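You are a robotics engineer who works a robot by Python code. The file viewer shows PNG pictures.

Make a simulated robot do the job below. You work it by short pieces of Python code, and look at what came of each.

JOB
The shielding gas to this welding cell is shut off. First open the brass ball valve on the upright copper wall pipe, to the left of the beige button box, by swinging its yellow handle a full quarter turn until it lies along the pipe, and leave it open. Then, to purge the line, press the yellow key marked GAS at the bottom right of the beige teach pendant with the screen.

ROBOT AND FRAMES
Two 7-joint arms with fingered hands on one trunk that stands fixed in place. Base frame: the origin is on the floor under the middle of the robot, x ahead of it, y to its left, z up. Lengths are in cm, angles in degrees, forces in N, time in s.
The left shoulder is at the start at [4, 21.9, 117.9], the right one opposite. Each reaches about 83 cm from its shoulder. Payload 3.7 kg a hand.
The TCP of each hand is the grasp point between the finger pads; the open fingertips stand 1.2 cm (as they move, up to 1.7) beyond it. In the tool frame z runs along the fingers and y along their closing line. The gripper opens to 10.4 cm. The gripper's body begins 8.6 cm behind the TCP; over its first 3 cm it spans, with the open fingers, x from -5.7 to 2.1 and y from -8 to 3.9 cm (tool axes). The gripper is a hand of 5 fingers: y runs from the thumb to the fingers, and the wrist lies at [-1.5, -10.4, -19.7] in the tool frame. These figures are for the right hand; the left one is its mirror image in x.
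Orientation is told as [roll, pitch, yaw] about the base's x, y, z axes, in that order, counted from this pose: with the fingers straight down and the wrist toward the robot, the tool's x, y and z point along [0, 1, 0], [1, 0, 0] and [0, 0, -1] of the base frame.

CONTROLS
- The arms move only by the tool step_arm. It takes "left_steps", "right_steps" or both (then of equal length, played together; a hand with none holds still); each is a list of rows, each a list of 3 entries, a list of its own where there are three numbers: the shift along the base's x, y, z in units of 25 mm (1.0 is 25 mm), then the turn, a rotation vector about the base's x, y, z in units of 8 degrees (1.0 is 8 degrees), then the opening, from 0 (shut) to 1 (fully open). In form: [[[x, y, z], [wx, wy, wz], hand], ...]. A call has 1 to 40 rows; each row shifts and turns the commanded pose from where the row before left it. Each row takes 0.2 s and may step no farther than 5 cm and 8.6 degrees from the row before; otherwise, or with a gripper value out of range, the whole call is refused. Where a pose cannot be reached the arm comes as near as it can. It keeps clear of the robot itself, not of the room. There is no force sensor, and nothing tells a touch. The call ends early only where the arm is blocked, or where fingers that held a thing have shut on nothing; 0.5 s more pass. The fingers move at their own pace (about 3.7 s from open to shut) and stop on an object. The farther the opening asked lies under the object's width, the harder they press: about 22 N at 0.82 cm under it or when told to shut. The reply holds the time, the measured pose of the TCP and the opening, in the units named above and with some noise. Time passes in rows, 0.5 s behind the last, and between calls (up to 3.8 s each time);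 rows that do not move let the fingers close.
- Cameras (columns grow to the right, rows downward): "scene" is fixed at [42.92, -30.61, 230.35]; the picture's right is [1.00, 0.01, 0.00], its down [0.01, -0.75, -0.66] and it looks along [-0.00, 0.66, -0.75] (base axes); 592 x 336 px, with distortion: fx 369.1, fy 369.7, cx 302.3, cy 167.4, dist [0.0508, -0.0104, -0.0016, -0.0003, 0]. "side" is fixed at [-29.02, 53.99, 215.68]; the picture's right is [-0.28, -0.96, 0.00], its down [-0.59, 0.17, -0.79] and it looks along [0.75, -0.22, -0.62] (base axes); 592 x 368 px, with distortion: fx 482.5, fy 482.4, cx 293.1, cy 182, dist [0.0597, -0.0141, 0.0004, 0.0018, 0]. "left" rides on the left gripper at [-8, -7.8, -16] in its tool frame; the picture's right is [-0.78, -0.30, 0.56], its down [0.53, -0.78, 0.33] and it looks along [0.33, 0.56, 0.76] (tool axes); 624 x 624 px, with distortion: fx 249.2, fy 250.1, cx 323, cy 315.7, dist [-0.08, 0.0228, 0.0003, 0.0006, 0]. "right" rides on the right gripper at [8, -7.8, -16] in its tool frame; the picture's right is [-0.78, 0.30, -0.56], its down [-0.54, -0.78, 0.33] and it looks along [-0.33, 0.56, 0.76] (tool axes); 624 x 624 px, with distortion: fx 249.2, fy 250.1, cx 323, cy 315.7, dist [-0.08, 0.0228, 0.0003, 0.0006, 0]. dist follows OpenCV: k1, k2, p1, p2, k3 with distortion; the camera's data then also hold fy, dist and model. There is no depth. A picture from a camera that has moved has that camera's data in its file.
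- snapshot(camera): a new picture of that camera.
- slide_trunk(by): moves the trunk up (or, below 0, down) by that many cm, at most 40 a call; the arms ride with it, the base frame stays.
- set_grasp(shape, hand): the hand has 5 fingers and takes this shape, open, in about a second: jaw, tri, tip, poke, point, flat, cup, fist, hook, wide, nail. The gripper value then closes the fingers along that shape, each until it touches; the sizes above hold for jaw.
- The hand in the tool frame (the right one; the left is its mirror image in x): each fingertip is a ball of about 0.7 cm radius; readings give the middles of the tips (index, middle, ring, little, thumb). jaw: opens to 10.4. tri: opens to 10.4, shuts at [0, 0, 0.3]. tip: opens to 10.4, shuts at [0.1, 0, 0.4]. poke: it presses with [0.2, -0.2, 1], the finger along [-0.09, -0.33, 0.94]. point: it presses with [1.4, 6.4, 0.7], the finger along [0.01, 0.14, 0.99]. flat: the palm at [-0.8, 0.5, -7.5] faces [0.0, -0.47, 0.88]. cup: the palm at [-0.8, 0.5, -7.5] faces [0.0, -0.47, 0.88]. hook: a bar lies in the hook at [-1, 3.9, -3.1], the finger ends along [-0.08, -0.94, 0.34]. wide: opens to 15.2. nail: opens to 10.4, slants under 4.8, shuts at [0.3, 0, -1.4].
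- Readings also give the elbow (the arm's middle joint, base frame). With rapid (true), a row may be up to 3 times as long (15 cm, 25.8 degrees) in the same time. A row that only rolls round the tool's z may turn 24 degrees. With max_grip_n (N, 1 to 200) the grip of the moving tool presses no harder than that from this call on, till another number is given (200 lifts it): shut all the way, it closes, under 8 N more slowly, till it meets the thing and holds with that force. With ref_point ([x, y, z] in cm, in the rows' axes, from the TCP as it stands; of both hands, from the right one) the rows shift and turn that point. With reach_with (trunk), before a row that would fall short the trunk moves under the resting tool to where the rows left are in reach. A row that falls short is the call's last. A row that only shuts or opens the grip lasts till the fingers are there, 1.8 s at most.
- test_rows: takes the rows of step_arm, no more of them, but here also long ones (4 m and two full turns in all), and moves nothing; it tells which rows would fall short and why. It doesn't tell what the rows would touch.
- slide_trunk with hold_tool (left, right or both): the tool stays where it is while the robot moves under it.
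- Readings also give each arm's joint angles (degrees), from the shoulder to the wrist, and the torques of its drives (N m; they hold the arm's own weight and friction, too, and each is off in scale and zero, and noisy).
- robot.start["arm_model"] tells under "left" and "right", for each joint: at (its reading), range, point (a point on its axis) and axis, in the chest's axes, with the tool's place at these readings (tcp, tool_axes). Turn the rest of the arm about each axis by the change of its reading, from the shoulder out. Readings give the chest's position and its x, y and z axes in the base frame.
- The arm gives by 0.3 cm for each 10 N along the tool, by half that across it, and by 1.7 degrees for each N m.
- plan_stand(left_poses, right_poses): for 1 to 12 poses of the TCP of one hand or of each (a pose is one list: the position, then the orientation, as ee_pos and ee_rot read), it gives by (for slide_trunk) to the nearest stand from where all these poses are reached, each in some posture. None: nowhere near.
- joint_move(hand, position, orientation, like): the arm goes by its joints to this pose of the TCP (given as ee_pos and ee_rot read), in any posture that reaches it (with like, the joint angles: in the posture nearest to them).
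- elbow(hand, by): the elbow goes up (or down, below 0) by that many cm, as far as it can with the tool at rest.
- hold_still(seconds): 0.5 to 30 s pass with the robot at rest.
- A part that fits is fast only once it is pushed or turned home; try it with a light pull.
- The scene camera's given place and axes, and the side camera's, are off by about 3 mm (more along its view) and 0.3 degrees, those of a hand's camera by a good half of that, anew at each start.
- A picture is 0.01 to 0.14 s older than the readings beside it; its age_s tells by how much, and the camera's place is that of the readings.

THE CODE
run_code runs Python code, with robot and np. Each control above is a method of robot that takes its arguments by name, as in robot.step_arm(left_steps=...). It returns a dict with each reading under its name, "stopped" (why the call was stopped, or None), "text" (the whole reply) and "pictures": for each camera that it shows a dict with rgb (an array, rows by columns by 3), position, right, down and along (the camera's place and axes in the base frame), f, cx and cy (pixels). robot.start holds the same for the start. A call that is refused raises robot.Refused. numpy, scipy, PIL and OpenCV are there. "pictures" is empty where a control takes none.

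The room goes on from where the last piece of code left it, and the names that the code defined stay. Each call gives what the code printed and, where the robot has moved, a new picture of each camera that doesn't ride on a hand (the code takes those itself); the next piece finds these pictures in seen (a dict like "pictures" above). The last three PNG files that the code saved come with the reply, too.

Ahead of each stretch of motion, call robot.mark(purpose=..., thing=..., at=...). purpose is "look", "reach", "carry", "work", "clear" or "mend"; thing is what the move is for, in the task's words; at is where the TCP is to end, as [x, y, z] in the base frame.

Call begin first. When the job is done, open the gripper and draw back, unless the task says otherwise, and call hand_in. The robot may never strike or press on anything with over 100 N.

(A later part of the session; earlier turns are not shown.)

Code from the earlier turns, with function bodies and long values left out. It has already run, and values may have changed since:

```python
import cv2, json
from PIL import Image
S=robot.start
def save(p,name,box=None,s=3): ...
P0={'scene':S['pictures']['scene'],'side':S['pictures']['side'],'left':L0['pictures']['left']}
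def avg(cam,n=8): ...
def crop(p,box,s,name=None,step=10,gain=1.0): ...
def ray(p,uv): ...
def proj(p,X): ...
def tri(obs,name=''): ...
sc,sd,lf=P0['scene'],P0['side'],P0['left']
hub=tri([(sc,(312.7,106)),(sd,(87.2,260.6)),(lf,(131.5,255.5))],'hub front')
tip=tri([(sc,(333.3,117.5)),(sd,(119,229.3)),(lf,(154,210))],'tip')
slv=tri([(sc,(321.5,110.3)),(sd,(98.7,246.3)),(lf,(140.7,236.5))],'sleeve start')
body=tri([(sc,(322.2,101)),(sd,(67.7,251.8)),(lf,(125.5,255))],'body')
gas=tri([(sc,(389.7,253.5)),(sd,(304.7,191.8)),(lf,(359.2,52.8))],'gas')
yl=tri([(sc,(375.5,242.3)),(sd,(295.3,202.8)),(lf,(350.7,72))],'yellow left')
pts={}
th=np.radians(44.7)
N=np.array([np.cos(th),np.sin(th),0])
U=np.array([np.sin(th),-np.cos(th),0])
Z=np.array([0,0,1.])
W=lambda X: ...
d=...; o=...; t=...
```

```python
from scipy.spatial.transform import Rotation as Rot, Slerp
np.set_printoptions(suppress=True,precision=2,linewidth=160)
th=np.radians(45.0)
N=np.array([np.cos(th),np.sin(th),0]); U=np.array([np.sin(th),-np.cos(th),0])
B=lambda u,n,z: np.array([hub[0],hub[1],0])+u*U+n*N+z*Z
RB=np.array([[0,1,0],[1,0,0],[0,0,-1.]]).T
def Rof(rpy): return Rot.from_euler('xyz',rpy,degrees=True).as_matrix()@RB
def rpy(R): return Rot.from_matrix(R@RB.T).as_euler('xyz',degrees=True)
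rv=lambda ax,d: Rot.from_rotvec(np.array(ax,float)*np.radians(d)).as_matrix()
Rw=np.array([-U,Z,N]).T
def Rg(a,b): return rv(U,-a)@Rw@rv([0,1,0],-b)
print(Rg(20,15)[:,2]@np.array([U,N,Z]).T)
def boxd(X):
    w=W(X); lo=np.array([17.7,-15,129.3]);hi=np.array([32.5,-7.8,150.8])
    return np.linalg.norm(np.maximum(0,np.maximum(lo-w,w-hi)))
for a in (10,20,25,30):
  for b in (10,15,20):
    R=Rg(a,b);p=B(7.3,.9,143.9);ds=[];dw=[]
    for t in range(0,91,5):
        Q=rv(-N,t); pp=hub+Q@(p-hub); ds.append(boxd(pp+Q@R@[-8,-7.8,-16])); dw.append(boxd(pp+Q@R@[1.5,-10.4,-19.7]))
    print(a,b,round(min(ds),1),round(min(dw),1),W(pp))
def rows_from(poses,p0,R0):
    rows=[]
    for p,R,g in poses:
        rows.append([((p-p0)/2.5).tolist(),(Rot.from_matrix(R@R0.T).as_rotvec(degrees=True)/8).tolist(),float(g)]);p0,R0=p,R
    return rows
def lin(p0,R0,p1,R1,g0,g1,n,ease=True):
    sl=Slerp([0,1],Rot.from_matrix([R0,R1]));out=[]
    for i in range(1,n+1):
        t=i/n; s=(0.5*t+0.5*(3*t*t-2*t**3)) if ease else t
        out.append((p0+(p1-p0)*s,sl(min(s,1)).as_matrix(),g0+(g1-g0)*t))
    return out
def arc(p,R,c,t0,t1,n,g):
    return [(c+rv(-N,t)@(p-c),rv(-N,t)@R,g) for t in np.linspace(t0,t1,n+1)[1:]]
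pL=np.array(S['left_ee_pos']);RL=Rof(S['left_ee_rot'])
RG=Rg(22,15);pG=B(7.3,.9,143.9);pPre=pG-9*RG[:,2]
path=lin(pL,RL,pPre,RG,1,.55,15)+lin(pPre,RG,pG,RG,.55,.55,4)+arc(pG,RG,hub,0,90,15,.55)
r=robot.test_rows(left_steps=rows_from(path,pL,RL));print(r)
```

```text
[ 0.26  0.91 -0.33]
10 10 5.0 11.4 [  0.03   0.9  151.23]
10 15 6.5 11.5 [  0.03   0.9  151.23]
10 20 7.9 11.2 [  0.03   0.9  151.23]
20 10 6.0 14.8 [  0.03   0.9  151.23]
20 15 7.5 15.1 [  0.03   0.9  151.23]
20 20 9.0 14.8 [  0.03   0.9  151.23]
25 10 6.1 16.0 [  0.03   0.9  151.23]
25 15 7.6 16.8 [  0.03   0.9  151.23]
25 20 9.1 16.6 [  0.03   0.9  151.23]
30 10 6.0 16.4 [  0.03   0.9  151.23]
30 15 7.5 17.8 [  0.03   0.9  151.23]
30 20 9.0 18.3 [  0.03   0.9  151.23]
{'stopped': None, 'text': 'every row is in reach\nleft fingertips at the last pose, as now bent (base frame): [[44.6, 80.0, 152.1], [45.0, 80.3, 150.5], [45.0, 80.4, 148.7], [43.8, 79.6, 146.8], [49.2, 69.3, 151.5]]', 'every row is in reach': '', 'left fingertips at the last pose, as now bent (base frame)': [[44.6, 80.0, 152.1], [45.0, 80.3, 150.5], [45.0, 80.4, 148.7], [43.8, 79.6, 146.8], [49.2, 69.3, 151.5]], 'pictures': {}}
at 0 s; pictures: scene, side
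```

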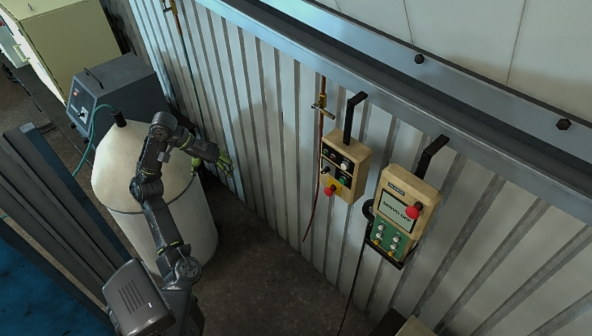

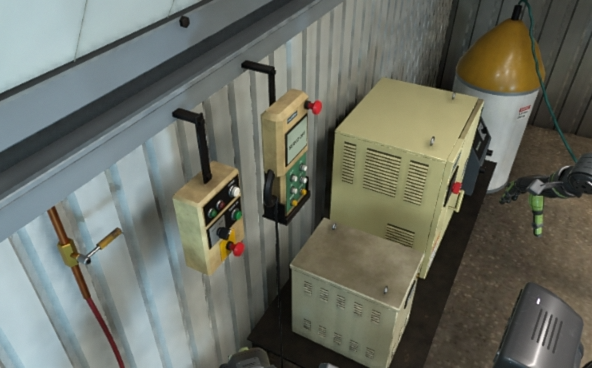

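```python
RG=Rg(20,15);pG=B(7.4,.9,143.9);pPre=pG-7*RG[:,2]
path=lin(pL,RL,pPre,RG,1,.5,14)
print([round(boxd(p+R@[-8,-7.8,-16]),1) for p,R,g in path])
rows=rows_from(path,pL,RL)
print(max(np.linalg.norm(r[0])*2.5 for r in rows),max(np.linalg.norm(r[1])*8 for r in rows))
t=robot.test_rows(left_steps=rows_from(path+lin(pPre,RG,pG,RG,.5,.5,4)+arc(pG,RG,hub,0,93,16,.5),pL,RL));print(t['text'])
assert 'every row is in reach' in t['text']
robot.mark(purpose='reach',thing='yellow handle of the brass ball valve',at=pPre.tolist())
r=robot.step_arm(left_steps=rows);print(r['text']); print(pPre,rpy(RG))
cur=(pPre,RG)
L1=avg('left',4)
def overlay(p,X,box,s,name,gain=1.0,step=20):
    c=crop(p,box,s,None,step,gain)
    for u,v in proj(p,X): cv2.drawMarker(c,(int((u-box[0]+.5)*s),int((v-box[1]+.5)*s)),(255,0,0),0,10,1)
    Image.fromarray(c).save(name)
overlay(L1,[hub,slv,tip,body],(0,0,624,624),2,'a.png',step=50)
```

```text
[np.float64(43.9), np.float64(42.7), np.float64(41.2), np.float64(39.3), np.float64(37.2), np.float64(34.7), np.float64(32.0), np.float64(29.1), np.float64(26.0), np.float64(22.9), np.float64(19.9), np.float64(17.1), np.float64(14.7), np.float64(12.8)]
3.513361925410167 6.9015838904609215
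every row is in reach
left fingertips at the last pose, as now bent (base frame): [[44.1, 80.2, 151.9], [44.6, 80.5, 150.3], [44.7, 80.5, 148.5], [43.6, 79.6, 146.6], [49.1, 69.6, 151.8]]
time_s: 3.9
left_ee_pos: [46.17, 66.45, 146.36]
left_ee_rot: [-15.6, -69.7, 45.5]
left_width: 5.22
left_shape: jaw
left_fingertips: [[-0.58, 3.36, 0.34], [1.08, 3.34, 0.46], [2.69, 3.37, 0.06], [4.29, 3.51, -1.2], [0.01, -3.44, 0.31]]
left_joint angles: [22.4, 104.6, 10.7, 84.5, 37.6, -31.0, 57.4]
left_joint torques: [2.78, 13.56, 8.4, -0.17, -0.45, 0.63, 0.0]
left_elbow: [2.58, 52.56, 126.32]
right_ee_pos: [38.44, -21.79, 137.69]
right_ee_rot: [-0.1, -0.1, -0.1]
right_width: 10.38
right_shape: jaw
right_fingertips: [[0.6, 5.79, 0.29], [-1.12, 5.87, 0.4], [-2.83, 5.92, -0.02], [-4.32, 5.69, -1.91], [0.03, -5.95, 0.16]]
right_joint angles: [-6.2, 142.2, 51.4, 89.4, 125.3, -85.9, 37.9]
right_joint torques: [6.15, 4.65, 2.48, -3.26, -0.59, 0.64, 0.02]
right_elbow: [8.09, -40.38, 143.78]
left joints allow a turn about the tool's z of: [20.0, -140.0]
trunk travel left (down, up): [-41.6, 5.6]
chest position: [0.04, 0.22, 117.85]
chest axes: [[1.0, 0.0, -0.0004], [0.0, 1.0, -0.0014], [0.0004, 0.0014, 1.0]]
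[ 46.09  66.39 146.21] [-15. -70.  45.]
at 4 s; pictures: scene, side, a.png
```

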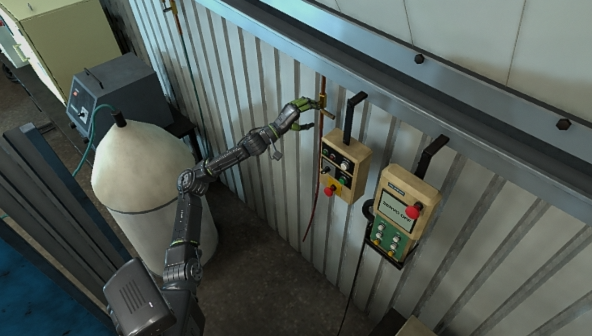

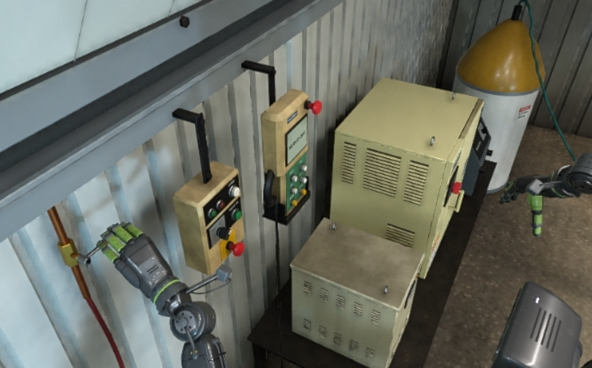

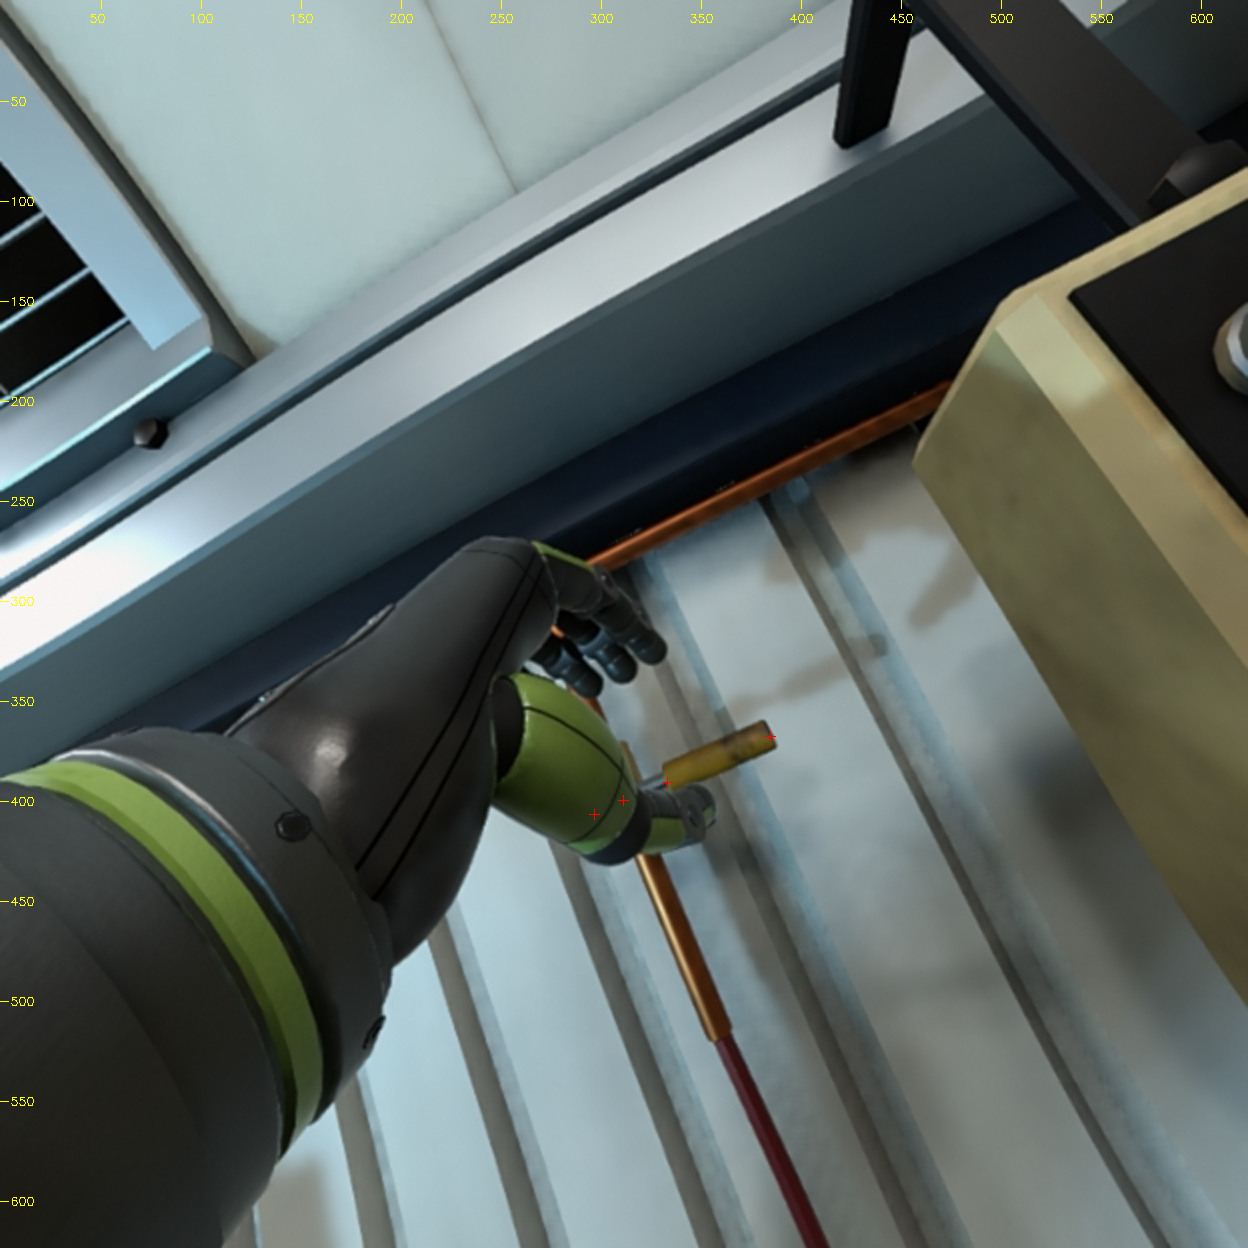

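```python
overlay(L1,[hub,slv,tip,body],(300,340,400,420),10,'a.png',step=10,gain=1.3)
tip2=tri([(sc,(333.3,117.5)),(sd,(119,229.3)),(lf,(154,210)),(L1,(384.5,366.8))],'tip')
slv2=tri([(sc,(321.5,110.3)),(sd,(98.7,246.3)),(lf,(140.7,236.5)),(L1,(333,388.3))],'sleeve start')
pl=tri([(sd,(87,298)),(lf,(194,285.6)),(L1,(360,518.5))],'pipe low')
tip3=tri([(lf,(154,210)),(L1,(384.5,366.8))],'tip')
print(W(tip2),W(slv2),W(pl),W(tip3))
```

```text
tip [ 53.21  68.08 144.01] [[0.3, -0.6], [0.8, 0.6], [-0.1, -0.2], [0.0, 0.7]]
sleeve start [ 49.22  71.96 144.01] [[0.4, -0.7], [1.3, 0.5], [-0.7, -0.2], [-0.1, 1.7]]
pipe low [ 49.71  77.84 129.75] [[0.4, -1.3], [-0.5, 0.8], [0.5, 2.2]]
tip [ 53.2   68.08 144.02] [[-0.2, -0.3], [-0.0, 0.6]]
[  9.42   0.78 144.01] [  3.86   0.7  144.01] [  0.05   5.2  129.75] [  9.42   0.76 144.02]
at 4 s; pictures: a.png
```

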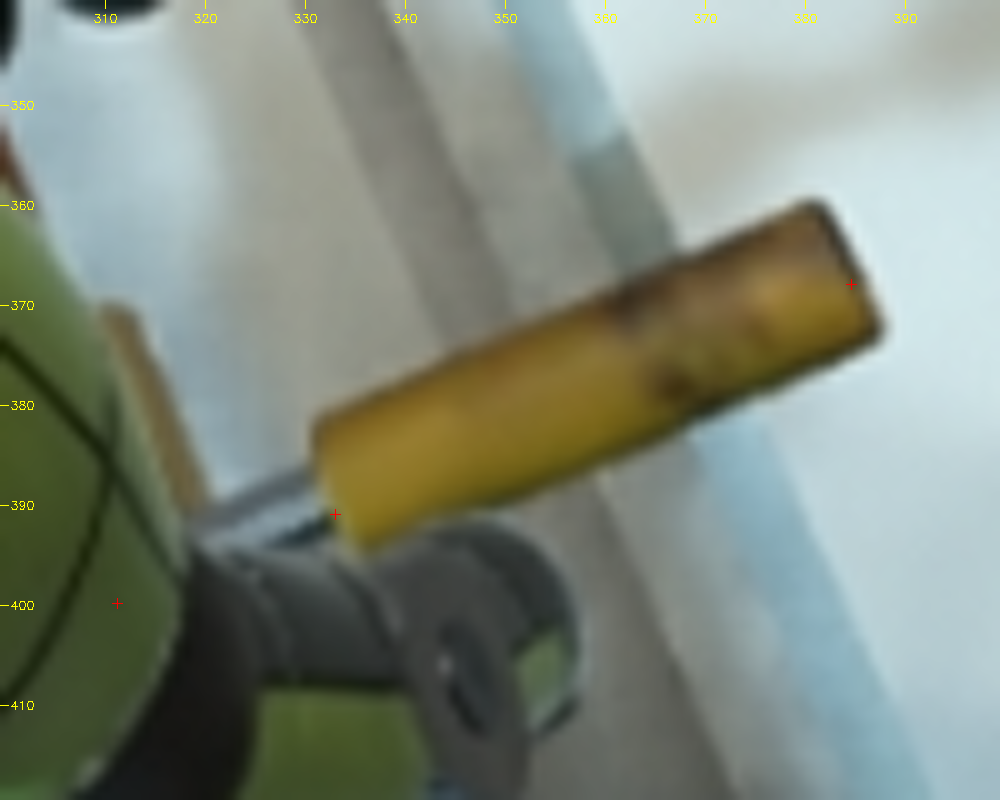

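```python
C=B(0,0.75,143.95)
pG=B(7.5,0.75,143.95)+0.15*RG[:,2]
path=lin(cur[0],cur[1],pG,RG,.5,.35,5)+[(pG,RG,0.0)]
robot.mark(purpose='reach',thing='yellow handle of the brass ball valve',at=pG.tolist())
r=robot.step_arm(left_steps=rows_from(path,*cur))
cur=(pG,RG)
def show(r,h='left'):
    print('\n'.join(l for l in r['text'].split('\n') if not l.startswith('right' if h=='left' else 'left') and not l.startswith('chest axes')))
    print('W',W(r[h+'_ee_pos']),'stopped',r['stopped'])
show(r);print(W(pG))
L2=avg('left',3)
overlay(L2,[hub,slv2,tip2,body],(240,250,440,450),5,'a.png',step=20,gain=1.3)
crop(robot.snapshot(camera='side')['pictures']['side'],(40,170,260,340),5,'b.png',step=20)
```

```text
time_s: 7.2
left_ee_pos: [52.14, 69.41, 144.1]
left_ee_rot: [-14.7, -69.8, 44.8]
left_width: 0.76
left_shape: jaw
left_fingertips: [[-0.54, 0.83, 0.36], [1.15, 0.75, 0.27], [2.69, 0.78, 0.03], [4.33, 0.74, -1.16], [0.0, -1.4, 0.22]]
left_joint angles: [-4.3, 109.1, 23.7, 71.0, 26.4, -20.4, 74.5]
left_joint torques: [4.31, 13.73, 7.8, -0.08, -0.14, 0.31, 0.09]
left_elbow: [6.69, 51.76, 128.91]
left joints allow a turn about the tool's z of: [70.0, -110.0]
trunk travel left (down, up): [-41.6, 5.6]
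chest position: [0.18, 0.21, 117.89]
W [  7.73   0.96 144.1 ] stopped None
[  7.54   0.89 143.9 ]
at 7 s; pictures: scene, side, a.png, b.png
```

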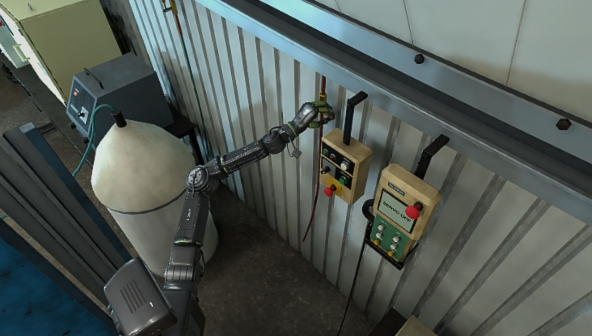

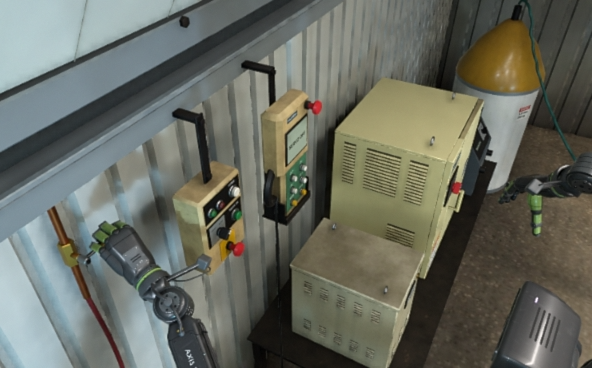

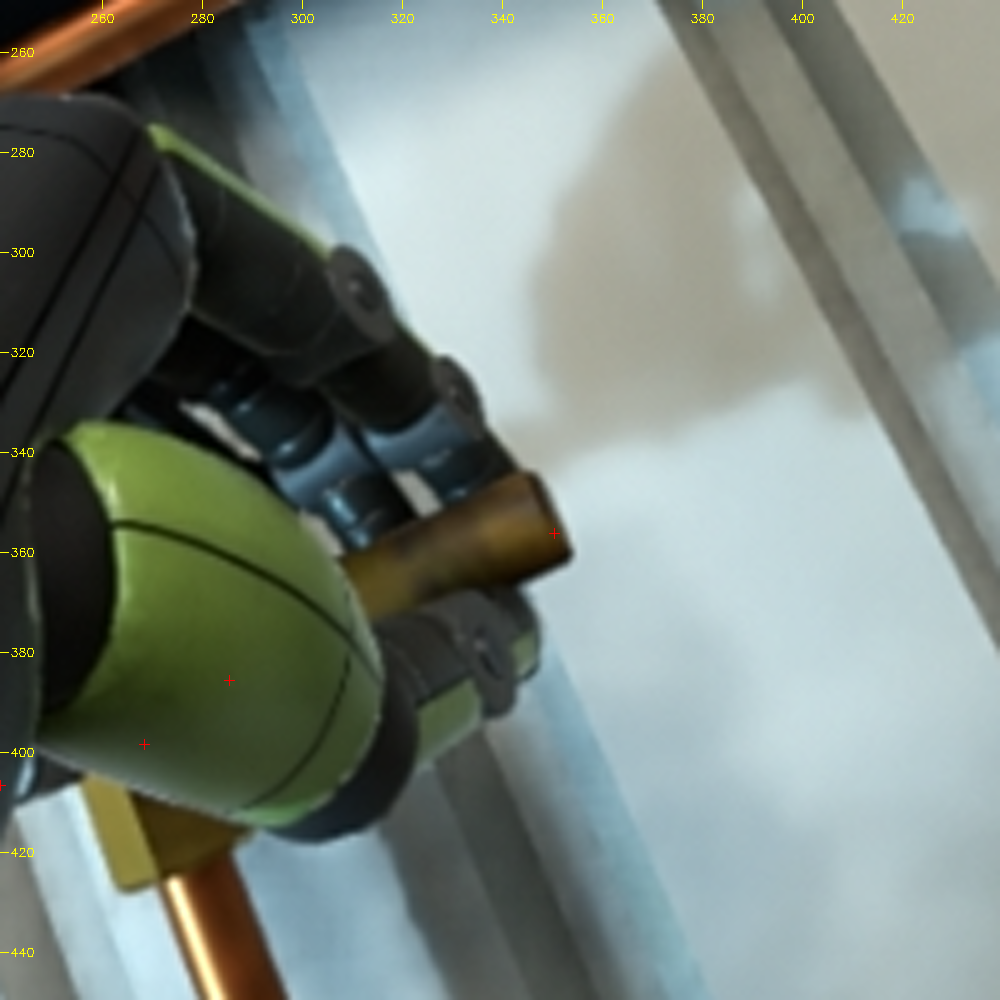

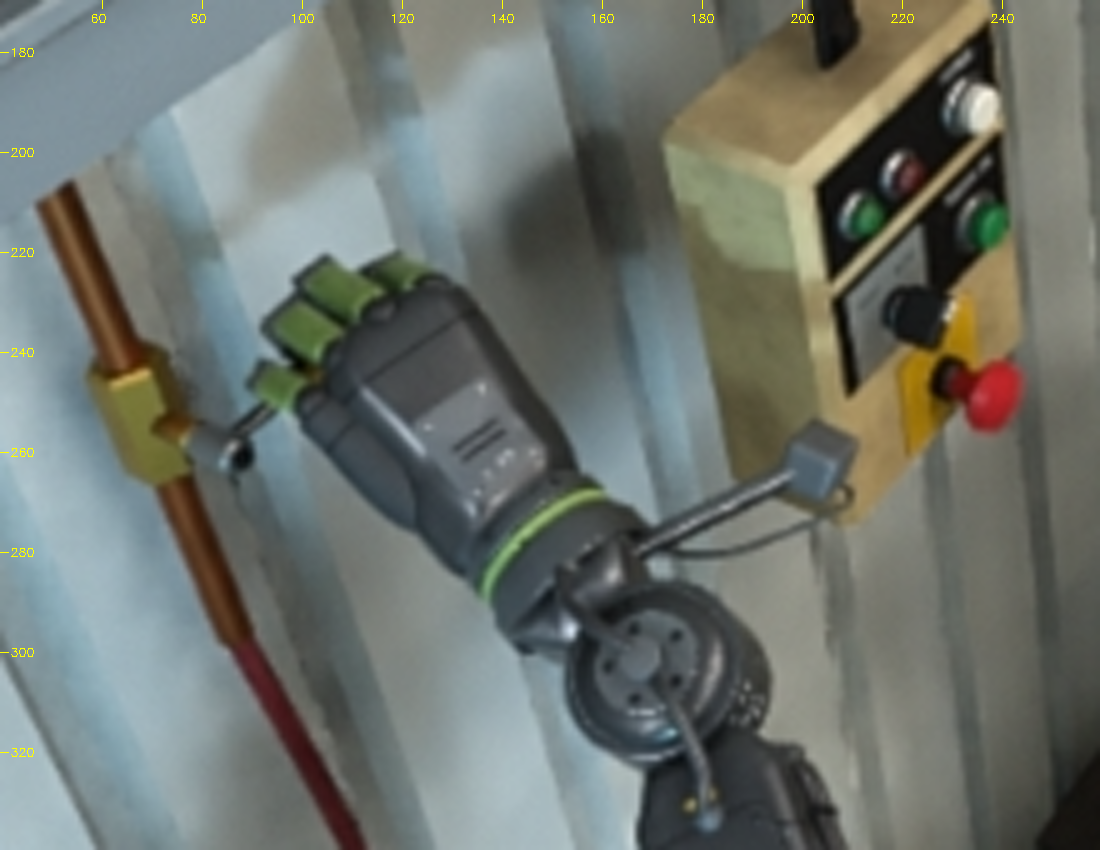

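```python
full=arc(pG,RG,C,0,90,18,0)
robot.mark(purpose='work',thing='yellow handle of the brass ball valve',at=full[-1][0].tolist())
path=arc(pG,RG,C,0,9,3,0)
r=robot.step_arm(left_steps=rows_from(path,*cur));cur=path[-1][:2]
show(r);print(W(cur[0]),rpy(cur[1]))
L3=avg('left',3)
hp=lambda t,rad=9.42: C+[0,0,.08]+rv(-N,t)@(rad*U)
overlay(L3,[hp(0),hp(4.5),hp(9)],(240,250,440,450),5,'a.png',step=20,gain=1.3)
```

```text
time_s: 8.3
left_ee_pos: [52.17, 69.55, 145.16]
left_ee_rot: [-38.4, -68.2, 66.9]
left_width: 0.6
left_shape: jaw
left_fingertips: [[-0.51, 0.75, 0.41], [1.22, 0.78, 0.27], [2.69, 0.78, 0.03], [4.33, 0.74, -1.16], [0.0, -1.4, 0.22]]
left_joint angles: [-8.9, 107.5, 31.1, 71.0, 21.2, -23.7, 84.0]
left_joint torques: [4.9, 15.1, 9.47, -0.33, -0.19, 0.54, 0.22]
left_elbow: [7.61, 51.89, 128.2]
left joints allow a turn about the tool's z of: [70.0, -110.0]
trunk travel left (down, up): [-41.6, 5.6]
chest position: [0.18, 0.2, 117.89]
W [  7.65   1.08 145.16] stopped None
[  7.45   0.89 145.08] [-39.85 -68.14  68.26]
at 8 s; pictures: scene, side, a.png
```

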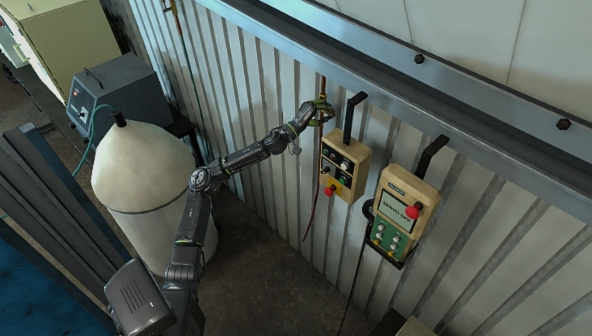

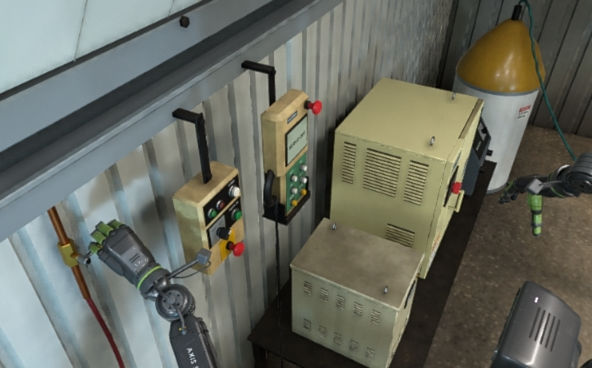

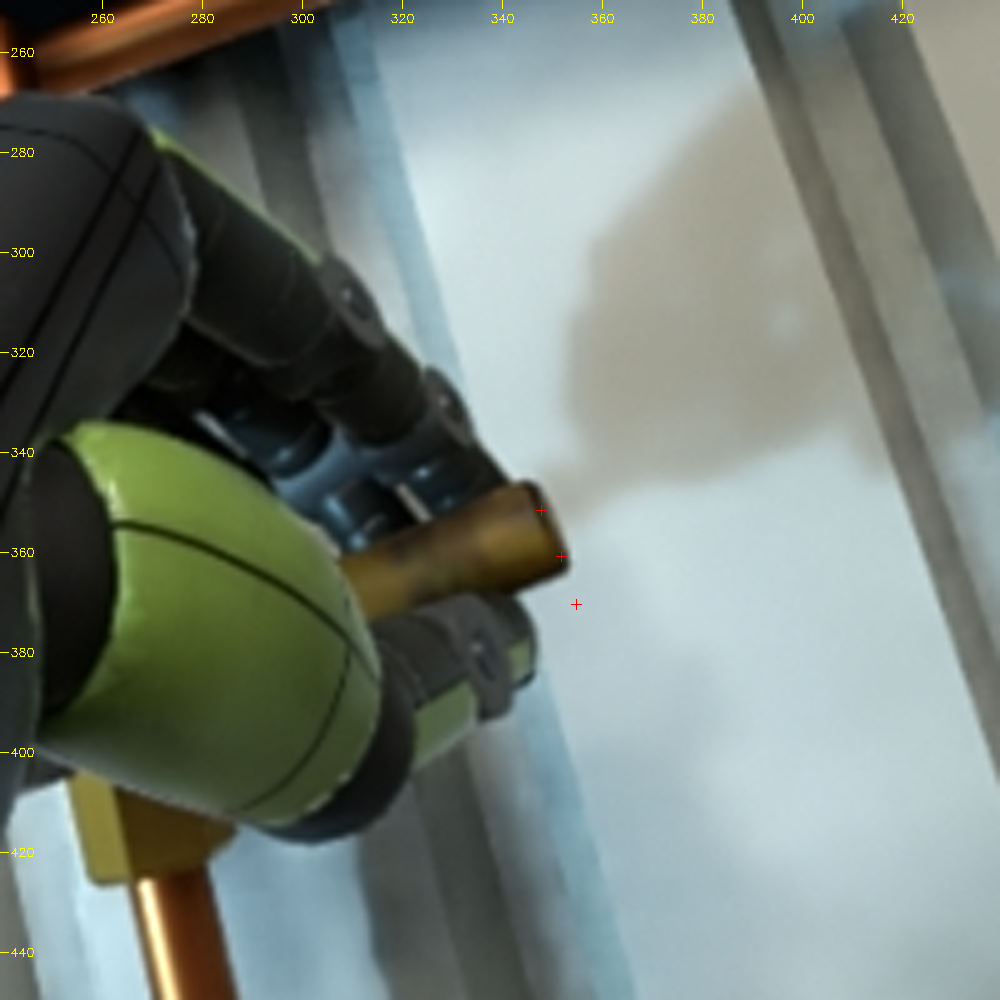

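```python
path=arc(pG,RG,C,9,91,17,0)
t=robot.test_rows(left_steps=rows_from(path+arc(pG,RG,C,91,96,2,0),*cur));print(t['text'])
assert 'every row is in reach' in t['text']
r=robot.step_arm(left_steps=rows_from(path,*cur));cur=path[-1][:2]
show(r);print(W(cur[0]),rpy(cur[1]))
L4=avg('left',3)
overlay(L4,[hp(80),hp(85),hp(90),hp(90,4)],(200,210,480,490),4,'a.png',step=20,gain=1.3)
overlay(avg('side',3),[hp(80),hp(85),hp(90),hp(90,4),hp(90,0)],(20,170,160,310),7,'b.png',step=20)
overlay(avg('scene',3),[hp(80),hp(85),hp(90),hp(90,4),hp(90,0)],(280,60,350,130),14,'c.png',step=10,gain=1.3)
```

```text
every row is in reach
left fingertips at the last pose, as now bent (base frame): [[46.0, 76.1, 152.1], [46.4, 76.1, 150.5], [46.6, 76.0, 149.0], [46.1, 75.5, 147.1], [46.9, 74.0, 151.8]]
time_s: 12.1
left_ee_pos: [46.8, 74.76, 151.64]
left_ee_rot: [-105.6, 0.6, 114.7]
left_width: 0.52
left_shape: jaw
left_fingertips: [[-0.72, 0.81, 0.36], [1.05, 0.73, 0.43], [2.83, 0.83, 0.07], [4.33, 0.74, -1.16], [0.0, -1.4, 0.22]]
left_joint angles: [-26.1, 110.7, 56.8, 63.9, 16.8, -52.3, 156.6]
left_joint torques: [5.14, 12.38, 6.76, 1.56, -0.3, 0.31, 0.09]
left_elbow: [10.53, 50.9, 129.01]
left joints allow a turn about the tool's z of: [70.0, -80.0]
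trunk travel left (down, up): [-41.6, 5.6]
chest position: [0.19, 0.21, 117.9]
W [  0.17   0.97 151.64] stopped None
[ -0.08   0.89 151.49] [-105.34    0.94  115.  ]
at 12 s; pictures: scene, side, a.png, b.png, c.png
```

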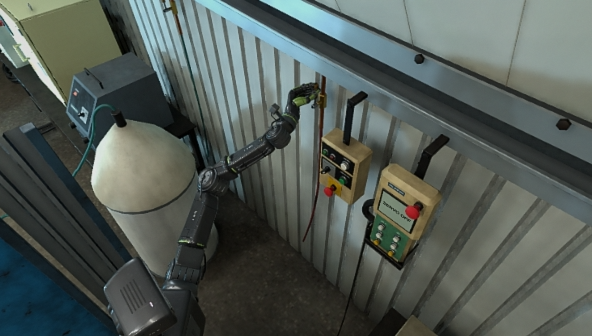

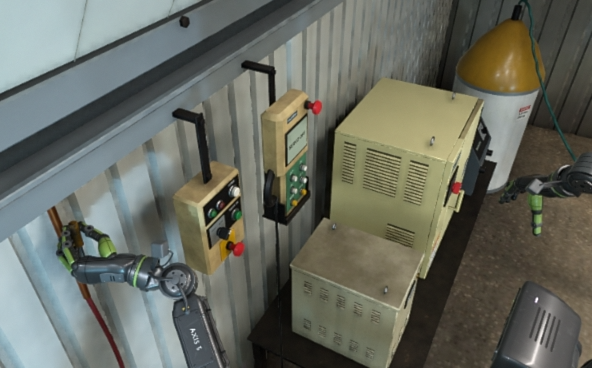

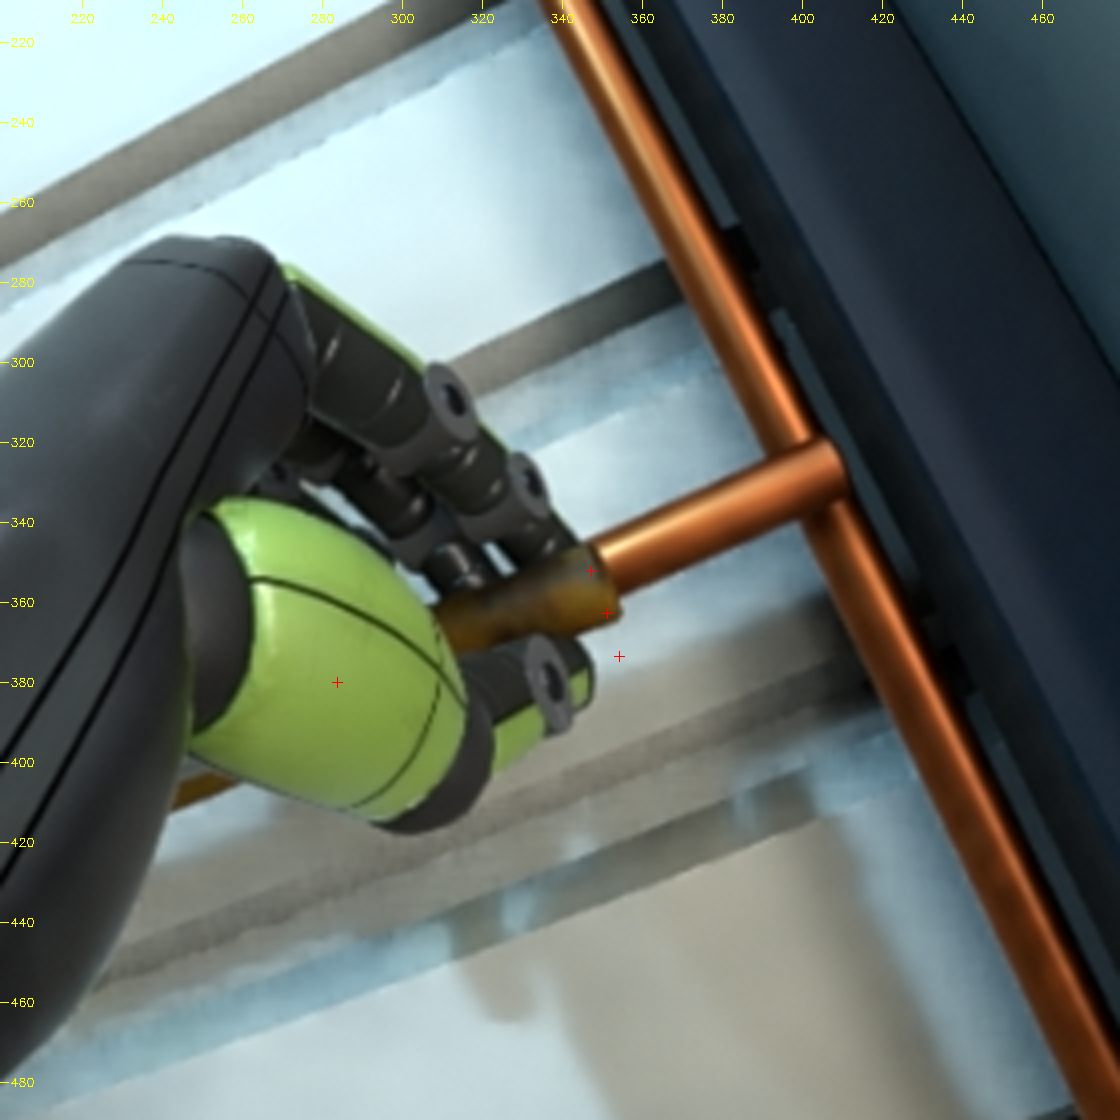

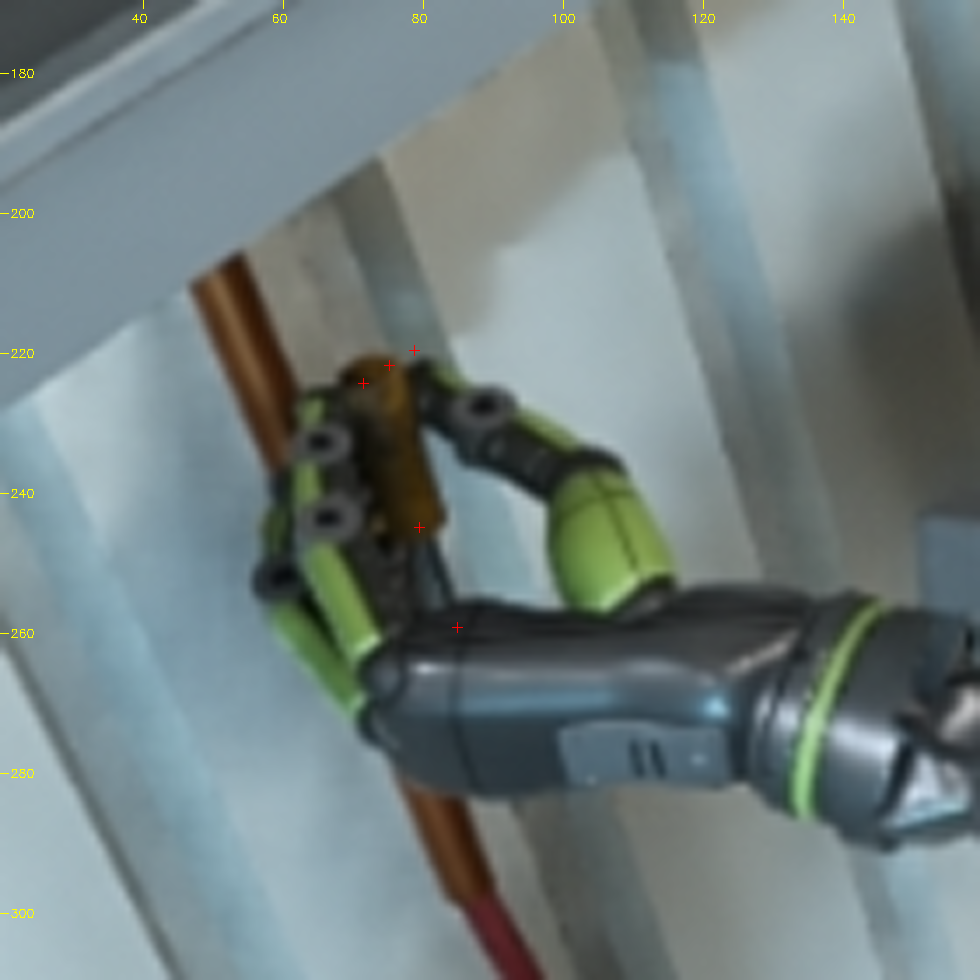

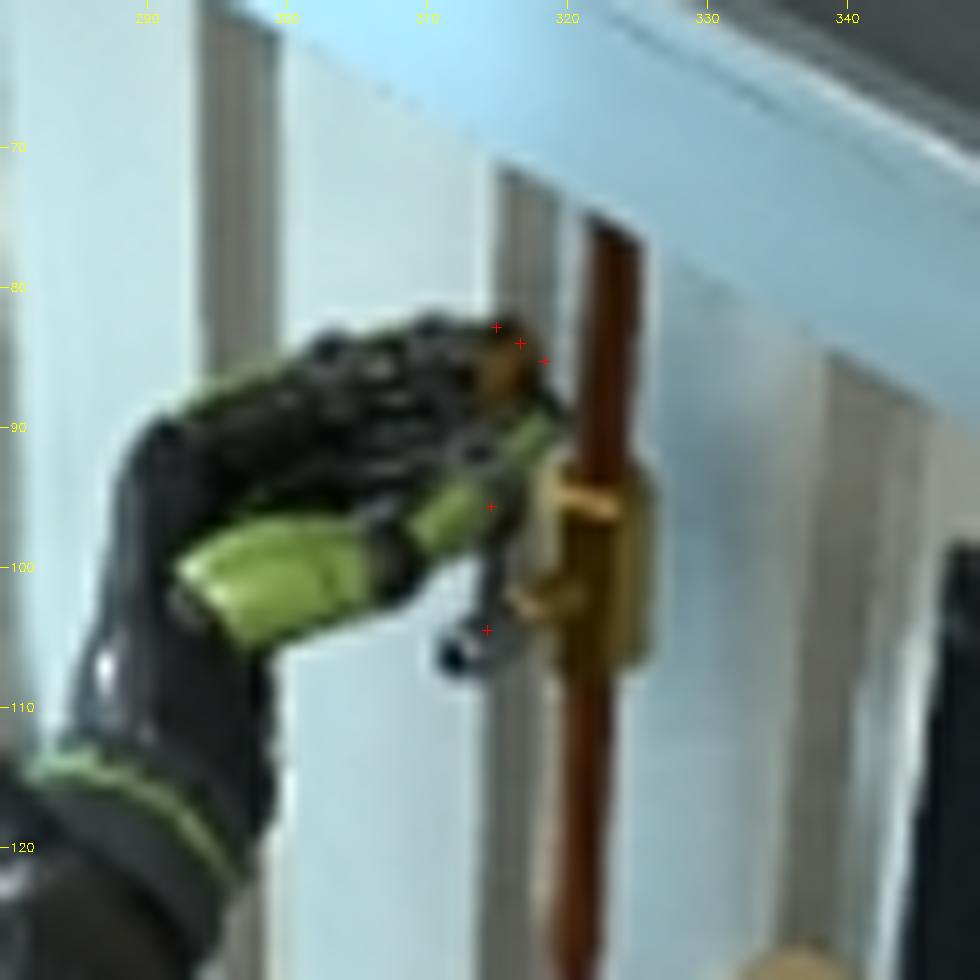

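```python
path=arc(pG,RG,C,91,94.5,2,0)
robot.mark(purpose='work',thing='yellow handle of the brass ball valve',at=path[-1][0].tolist())
r=robot.step_arm(left_steps=rows_from(path,*cur));cur=path[-1][:2]
show(r);print(W(cur[0]),rpy(cur[1]))
L5=avg('left',3)
overlay(L5,[hp(80),hp(85),hp(90),hp(90,4),B(0,5.15,158.7),B(0,5.15,156)],(280,290,430,420),7,'a.png',step=20,gain=1.3)
overlay(avg('side',3),[hp(80),hp(85),hp(90),hp(90,4),hp(90,0)],(20,170,160,310),7,'b.png',step=20)
```

```text
time_s: 12.8
left_ee_pos: [46.56, 75.11, 151.7]
left_ee_rot: [-106.8, 3.6, 114.7]
left_width: 0.52
left_shape: jaw
left_fingertips: [[-0.72, 0.81, 0.36], [1.05, 0.73, 0.43], [2.83, 0.83, 0.07], [4.33, 0.74, -1.16], [0.0, -1.4, 0.22]]
left_joint angles: [-26.4, 110.8, 57.4, 63.7, 17.3, -53.5, 159.0]
left_joint torques: [5.58, 11.97, 6.65, 1.47, -0.32, 0.31, 0.08]
left_elbow: [10.56, 51.05, 128.93]
left joints allow a turn about the tool's z of: [70.0, -80.0]
trunk travel left (down, up): [-41.6, 5.6]
chest position: [0.22, 0.24, 117.89]
W [ -0.25   1.04 151.7 ] stopped None
[ -0.54   0.89 151.47] [-106.54    4.23  114.94]
at 13 s; pictures: scene, side, a.png, b.png
```

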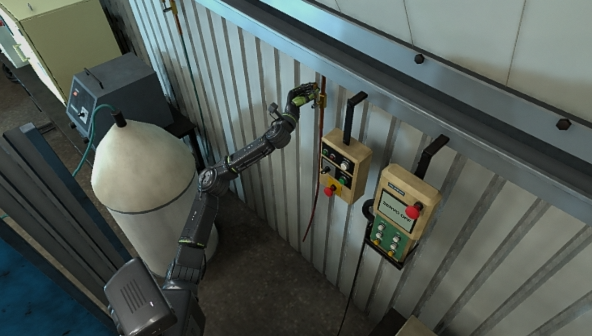

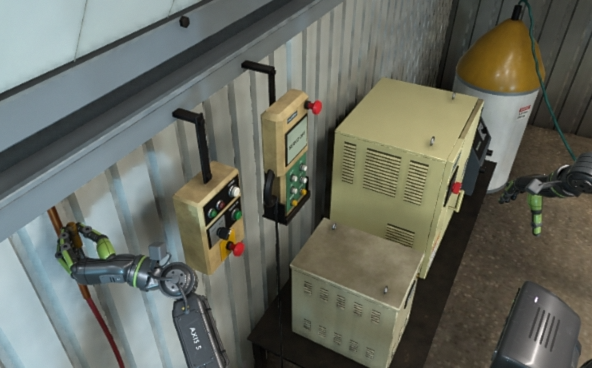

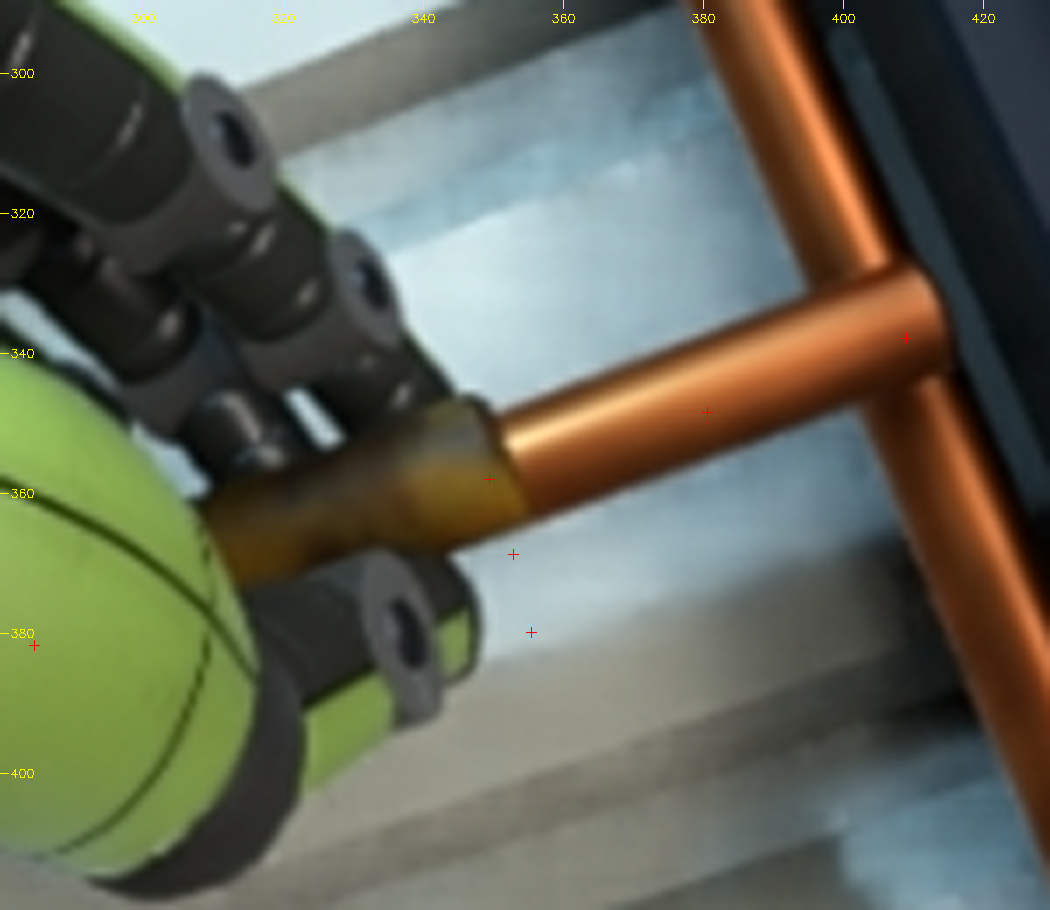

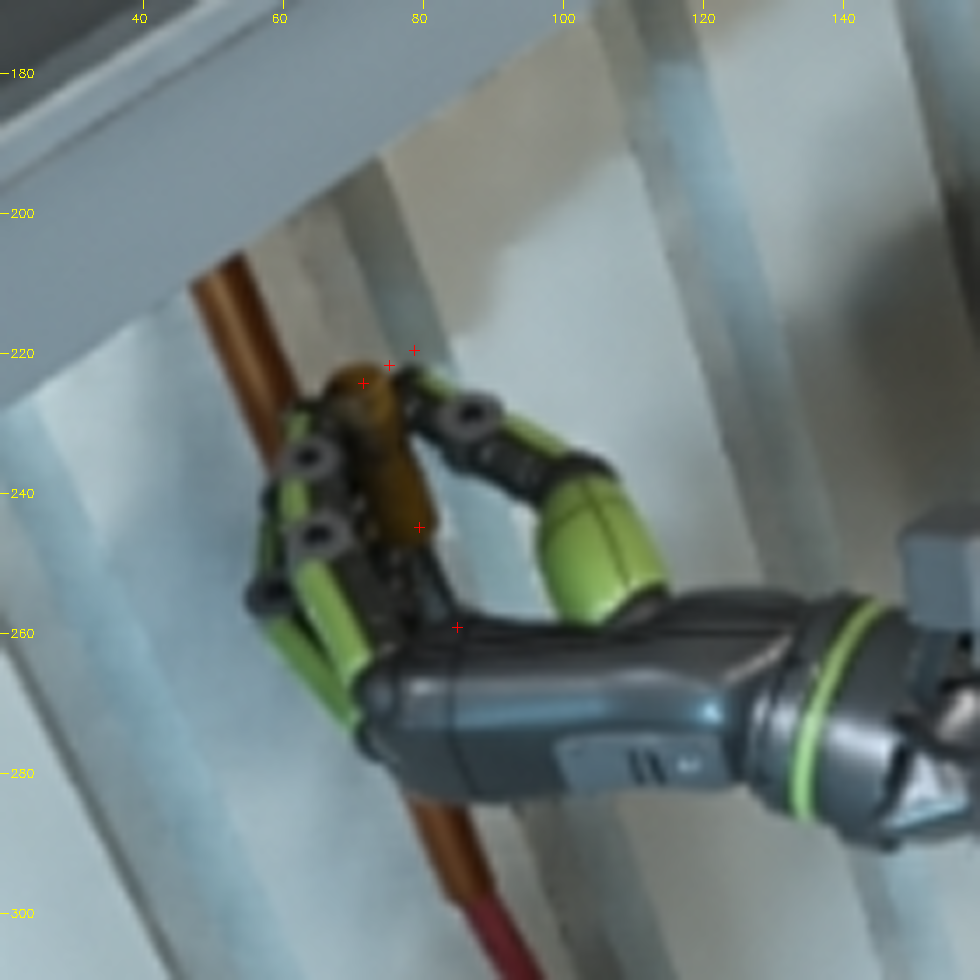

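```python
pB=cur[0]-16*cur[1][:,2]
path=[(cur[0],cur[1],.45)]+lin(cur[0],cur[1],pB,cur[1],.45,1.0,7)
rows=rows_from(path,*cur)
t=robot.test_rows(left_steps=rows);print(t['text'])
assert 'every row is in reach' in t['text']
robot.mark(purpose='clear',thing='yellow handle of the brass ball valve',at=pB.tolist())
r=robot.step_arm(left_steps=rows);cur=path[-1][:2]
show(r)
L6=avg('left',3)
mk=[hp(80),hp(85),hp(90),hp(90,4),hp(90,0)]
overlay(L6,mk+[B(0,5.15,158.7),B(0,5.15,156)],(290,310,440,440),7,'a.png',step=20,gain=1.3)
SD6=avg('side',3);SC6=avg('scene',3)
overlay(SD6,mk,(30,195,130,295),10,'b.png',step=10)
overlay(SC6,mk,(280,60,350,130),14,'c.png',step=10,gain=1.3)
pR=np.array(r['right_ee_pos']);RR=Rof(r['right_ee_rot'])
tipP=np.array([0.2,-0.2,1.0])
for a,b in [(-10,10),(-5,10),(0,10),(0,5),(5,10),(10,10)]:
    R=Rg(a,b);pk=gas-R@tipP
    pa=lin(pR,RR,pk-5*N,R,1,1,16)+lin(pk-5*N,R,pk+1.2*N,R,1,1,4)
    print(a,b,robot.test_rows(right_steps=rows_from(pa,pR,RR))['text'])
```

```text
every row is in reach
left fingertips at the last pose, as now bent (base frame): [[32.3, 69.1, 147.8], [32.8, 69.2, 146.1], [33.0, 69.2, 144.4], [32.4, 68.6, 142.6], [33.3, 67.1, 147.3]]
time_s: 15.7
left_ee_pos: [32.59, 68.51, 147.1]
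left_ee_rot: [-106.4, 4.2, 114.9]
left_width: 10.14
left_shape: jaw
left_fingertips: [[-0.58, 5.78, 0.38], [1.13, 5.8, 0.37], [2.74, 5.99, 0.03], [4.31, 5.72, -1.81], [0.04, -5.94, 0.16]]
left_joint angles: [-7.2, 84.2, 64.1, 105.4, 13.6, -77.0, 137.9]
left_joint torques: [2.6, 13.21, 5.07, 1.44, -0.63, 0.94, -0.05]
left_elbow: [4.86, 53.82, 116.37]
left joints allow a turn about the tool's z of: [350.0, -60.0]
trunk travel left (down, up): [-41.6, 5.6]
chest position: [0.03, 0.14, 117.87]
W [ -5.46 -13.5  147.1 ] stopped None
-10 10 right hand would fall short: row 9, 10, 11, 12, 13, 14, 15, 16, 17, 18, 19, 20 (row 9: joint 2 at its end (1 is at the shoulder); short by 0.5 cm and 1.0 degrees; another posture of the arm reaches the last pose; with reach_with the robot looks for a place from which the rows are in reach)
right fingertips at the last pose, as now bent (base frame): [[67.5, 21.8, 137.7], [68.6, 20.4, 137.8], [69.2, 18.8, 137.7], [68.6, 16.5, 137.1], [69.2, 22.7, 126.2]]
-5 10 right hand would fall short: row 9, 10, 11, 12, 13, 14, 15, 16, 17, 18, 19, 20 (row 9: joint 2 at its end (1 is at the shoulder); short by 0.7 cm and 1.0 degrees; another posture of the arm reaches the last pose; with reach_with the robot looks for a place from which the rows are in reach)
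right fingertips at the last pose, as now bent (base frame): [[67.9, 22.2, 137.9], [68.9, 20.8, 137.9], [69.6, 19.2, 137.9], [68.9, 16.9, 137.5], [68.9, 22.3, 126.2]]
0 10 right hand would fall short: row 9, 10, 11, 12, 13, 14, 15, 16, 17, 18, 19, 20 (row 9: joint 2 at its end (1 is at the shoulder); short by 0.9 cm and 1.0 degrees; another posture of the arm reaches the last pose; with reach_with the robot looks for a place from which the rows are in reach)
right fingertips at the last pose, as now bent (base frame): [[68.3, 22.5, 137.9], [69.3, 21.2, 138.0], [70.0, 19.6, 138.0], [69.3, 17.2, 137.8], [68.5, 21.9, 126.2]]
0 5 right hand would fall short: row 10, 11, 12, 13, 14, 15, 16, 17, 18, 19, 20 (row 10: joint 2 at its end (1 is at the shoulder); short by 2.6 cm and 5.0 degrees; another posture of the arm reaches the last pose; with reach_with the robot looks for a place from which the rows are in reach)
right fingertips at the last pose, as now bent (base frame): [[68.3, 22.4, 137.9], [69.4, 21.2, 138.0], [70.2, 19.6, 138.0], [69.7, 17.3, 137.8], [68.6, 21.9, 126.2]]
5 10 right hand would fall short: row 9, 10, 11, 12, 13, 14, 15, 16, 17, 18, 19, 20 (row 9: joint 2 at its end (1 is at the shoulder); short by 1.4 cm and 2.0 degrees; another posture of the arm reaches the last pose; with reach_with the robot looks for a place from which the rows are in reach)
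right fingertips at the last pose, as now bent (base frame): [[68.6, 22.9, 138.0], [69.7, 21.5, 138.1], [70.3, 19.9, 138.1], [69.6, 17.6, 138.1], [68.2, 21.6, 126.3]]
10 10 right hand would fall short: row 9, 10, 11, 12, 13, 14, 15, 16, 17, 18, 19, 20 (row 9: joint 2 at its end (1 is at the shoulder); short by 2.2 cm and 4.0 degrees; another posture of the arm reaches the last pose; with reach_with the robot looks for a place from which the rows are in reach)
right fingertips at the last pose, as now bent (base frame): [[69.0, 23.3, 137.9], [70.1, 21.9, 138.1], [70.7, 20.3, 138.2], [70.1, 18.0, 138.4], [67.8, 21.3, 126.5]]
at 16 s; pictures: scene, side, a.png, b.png, c.png
```

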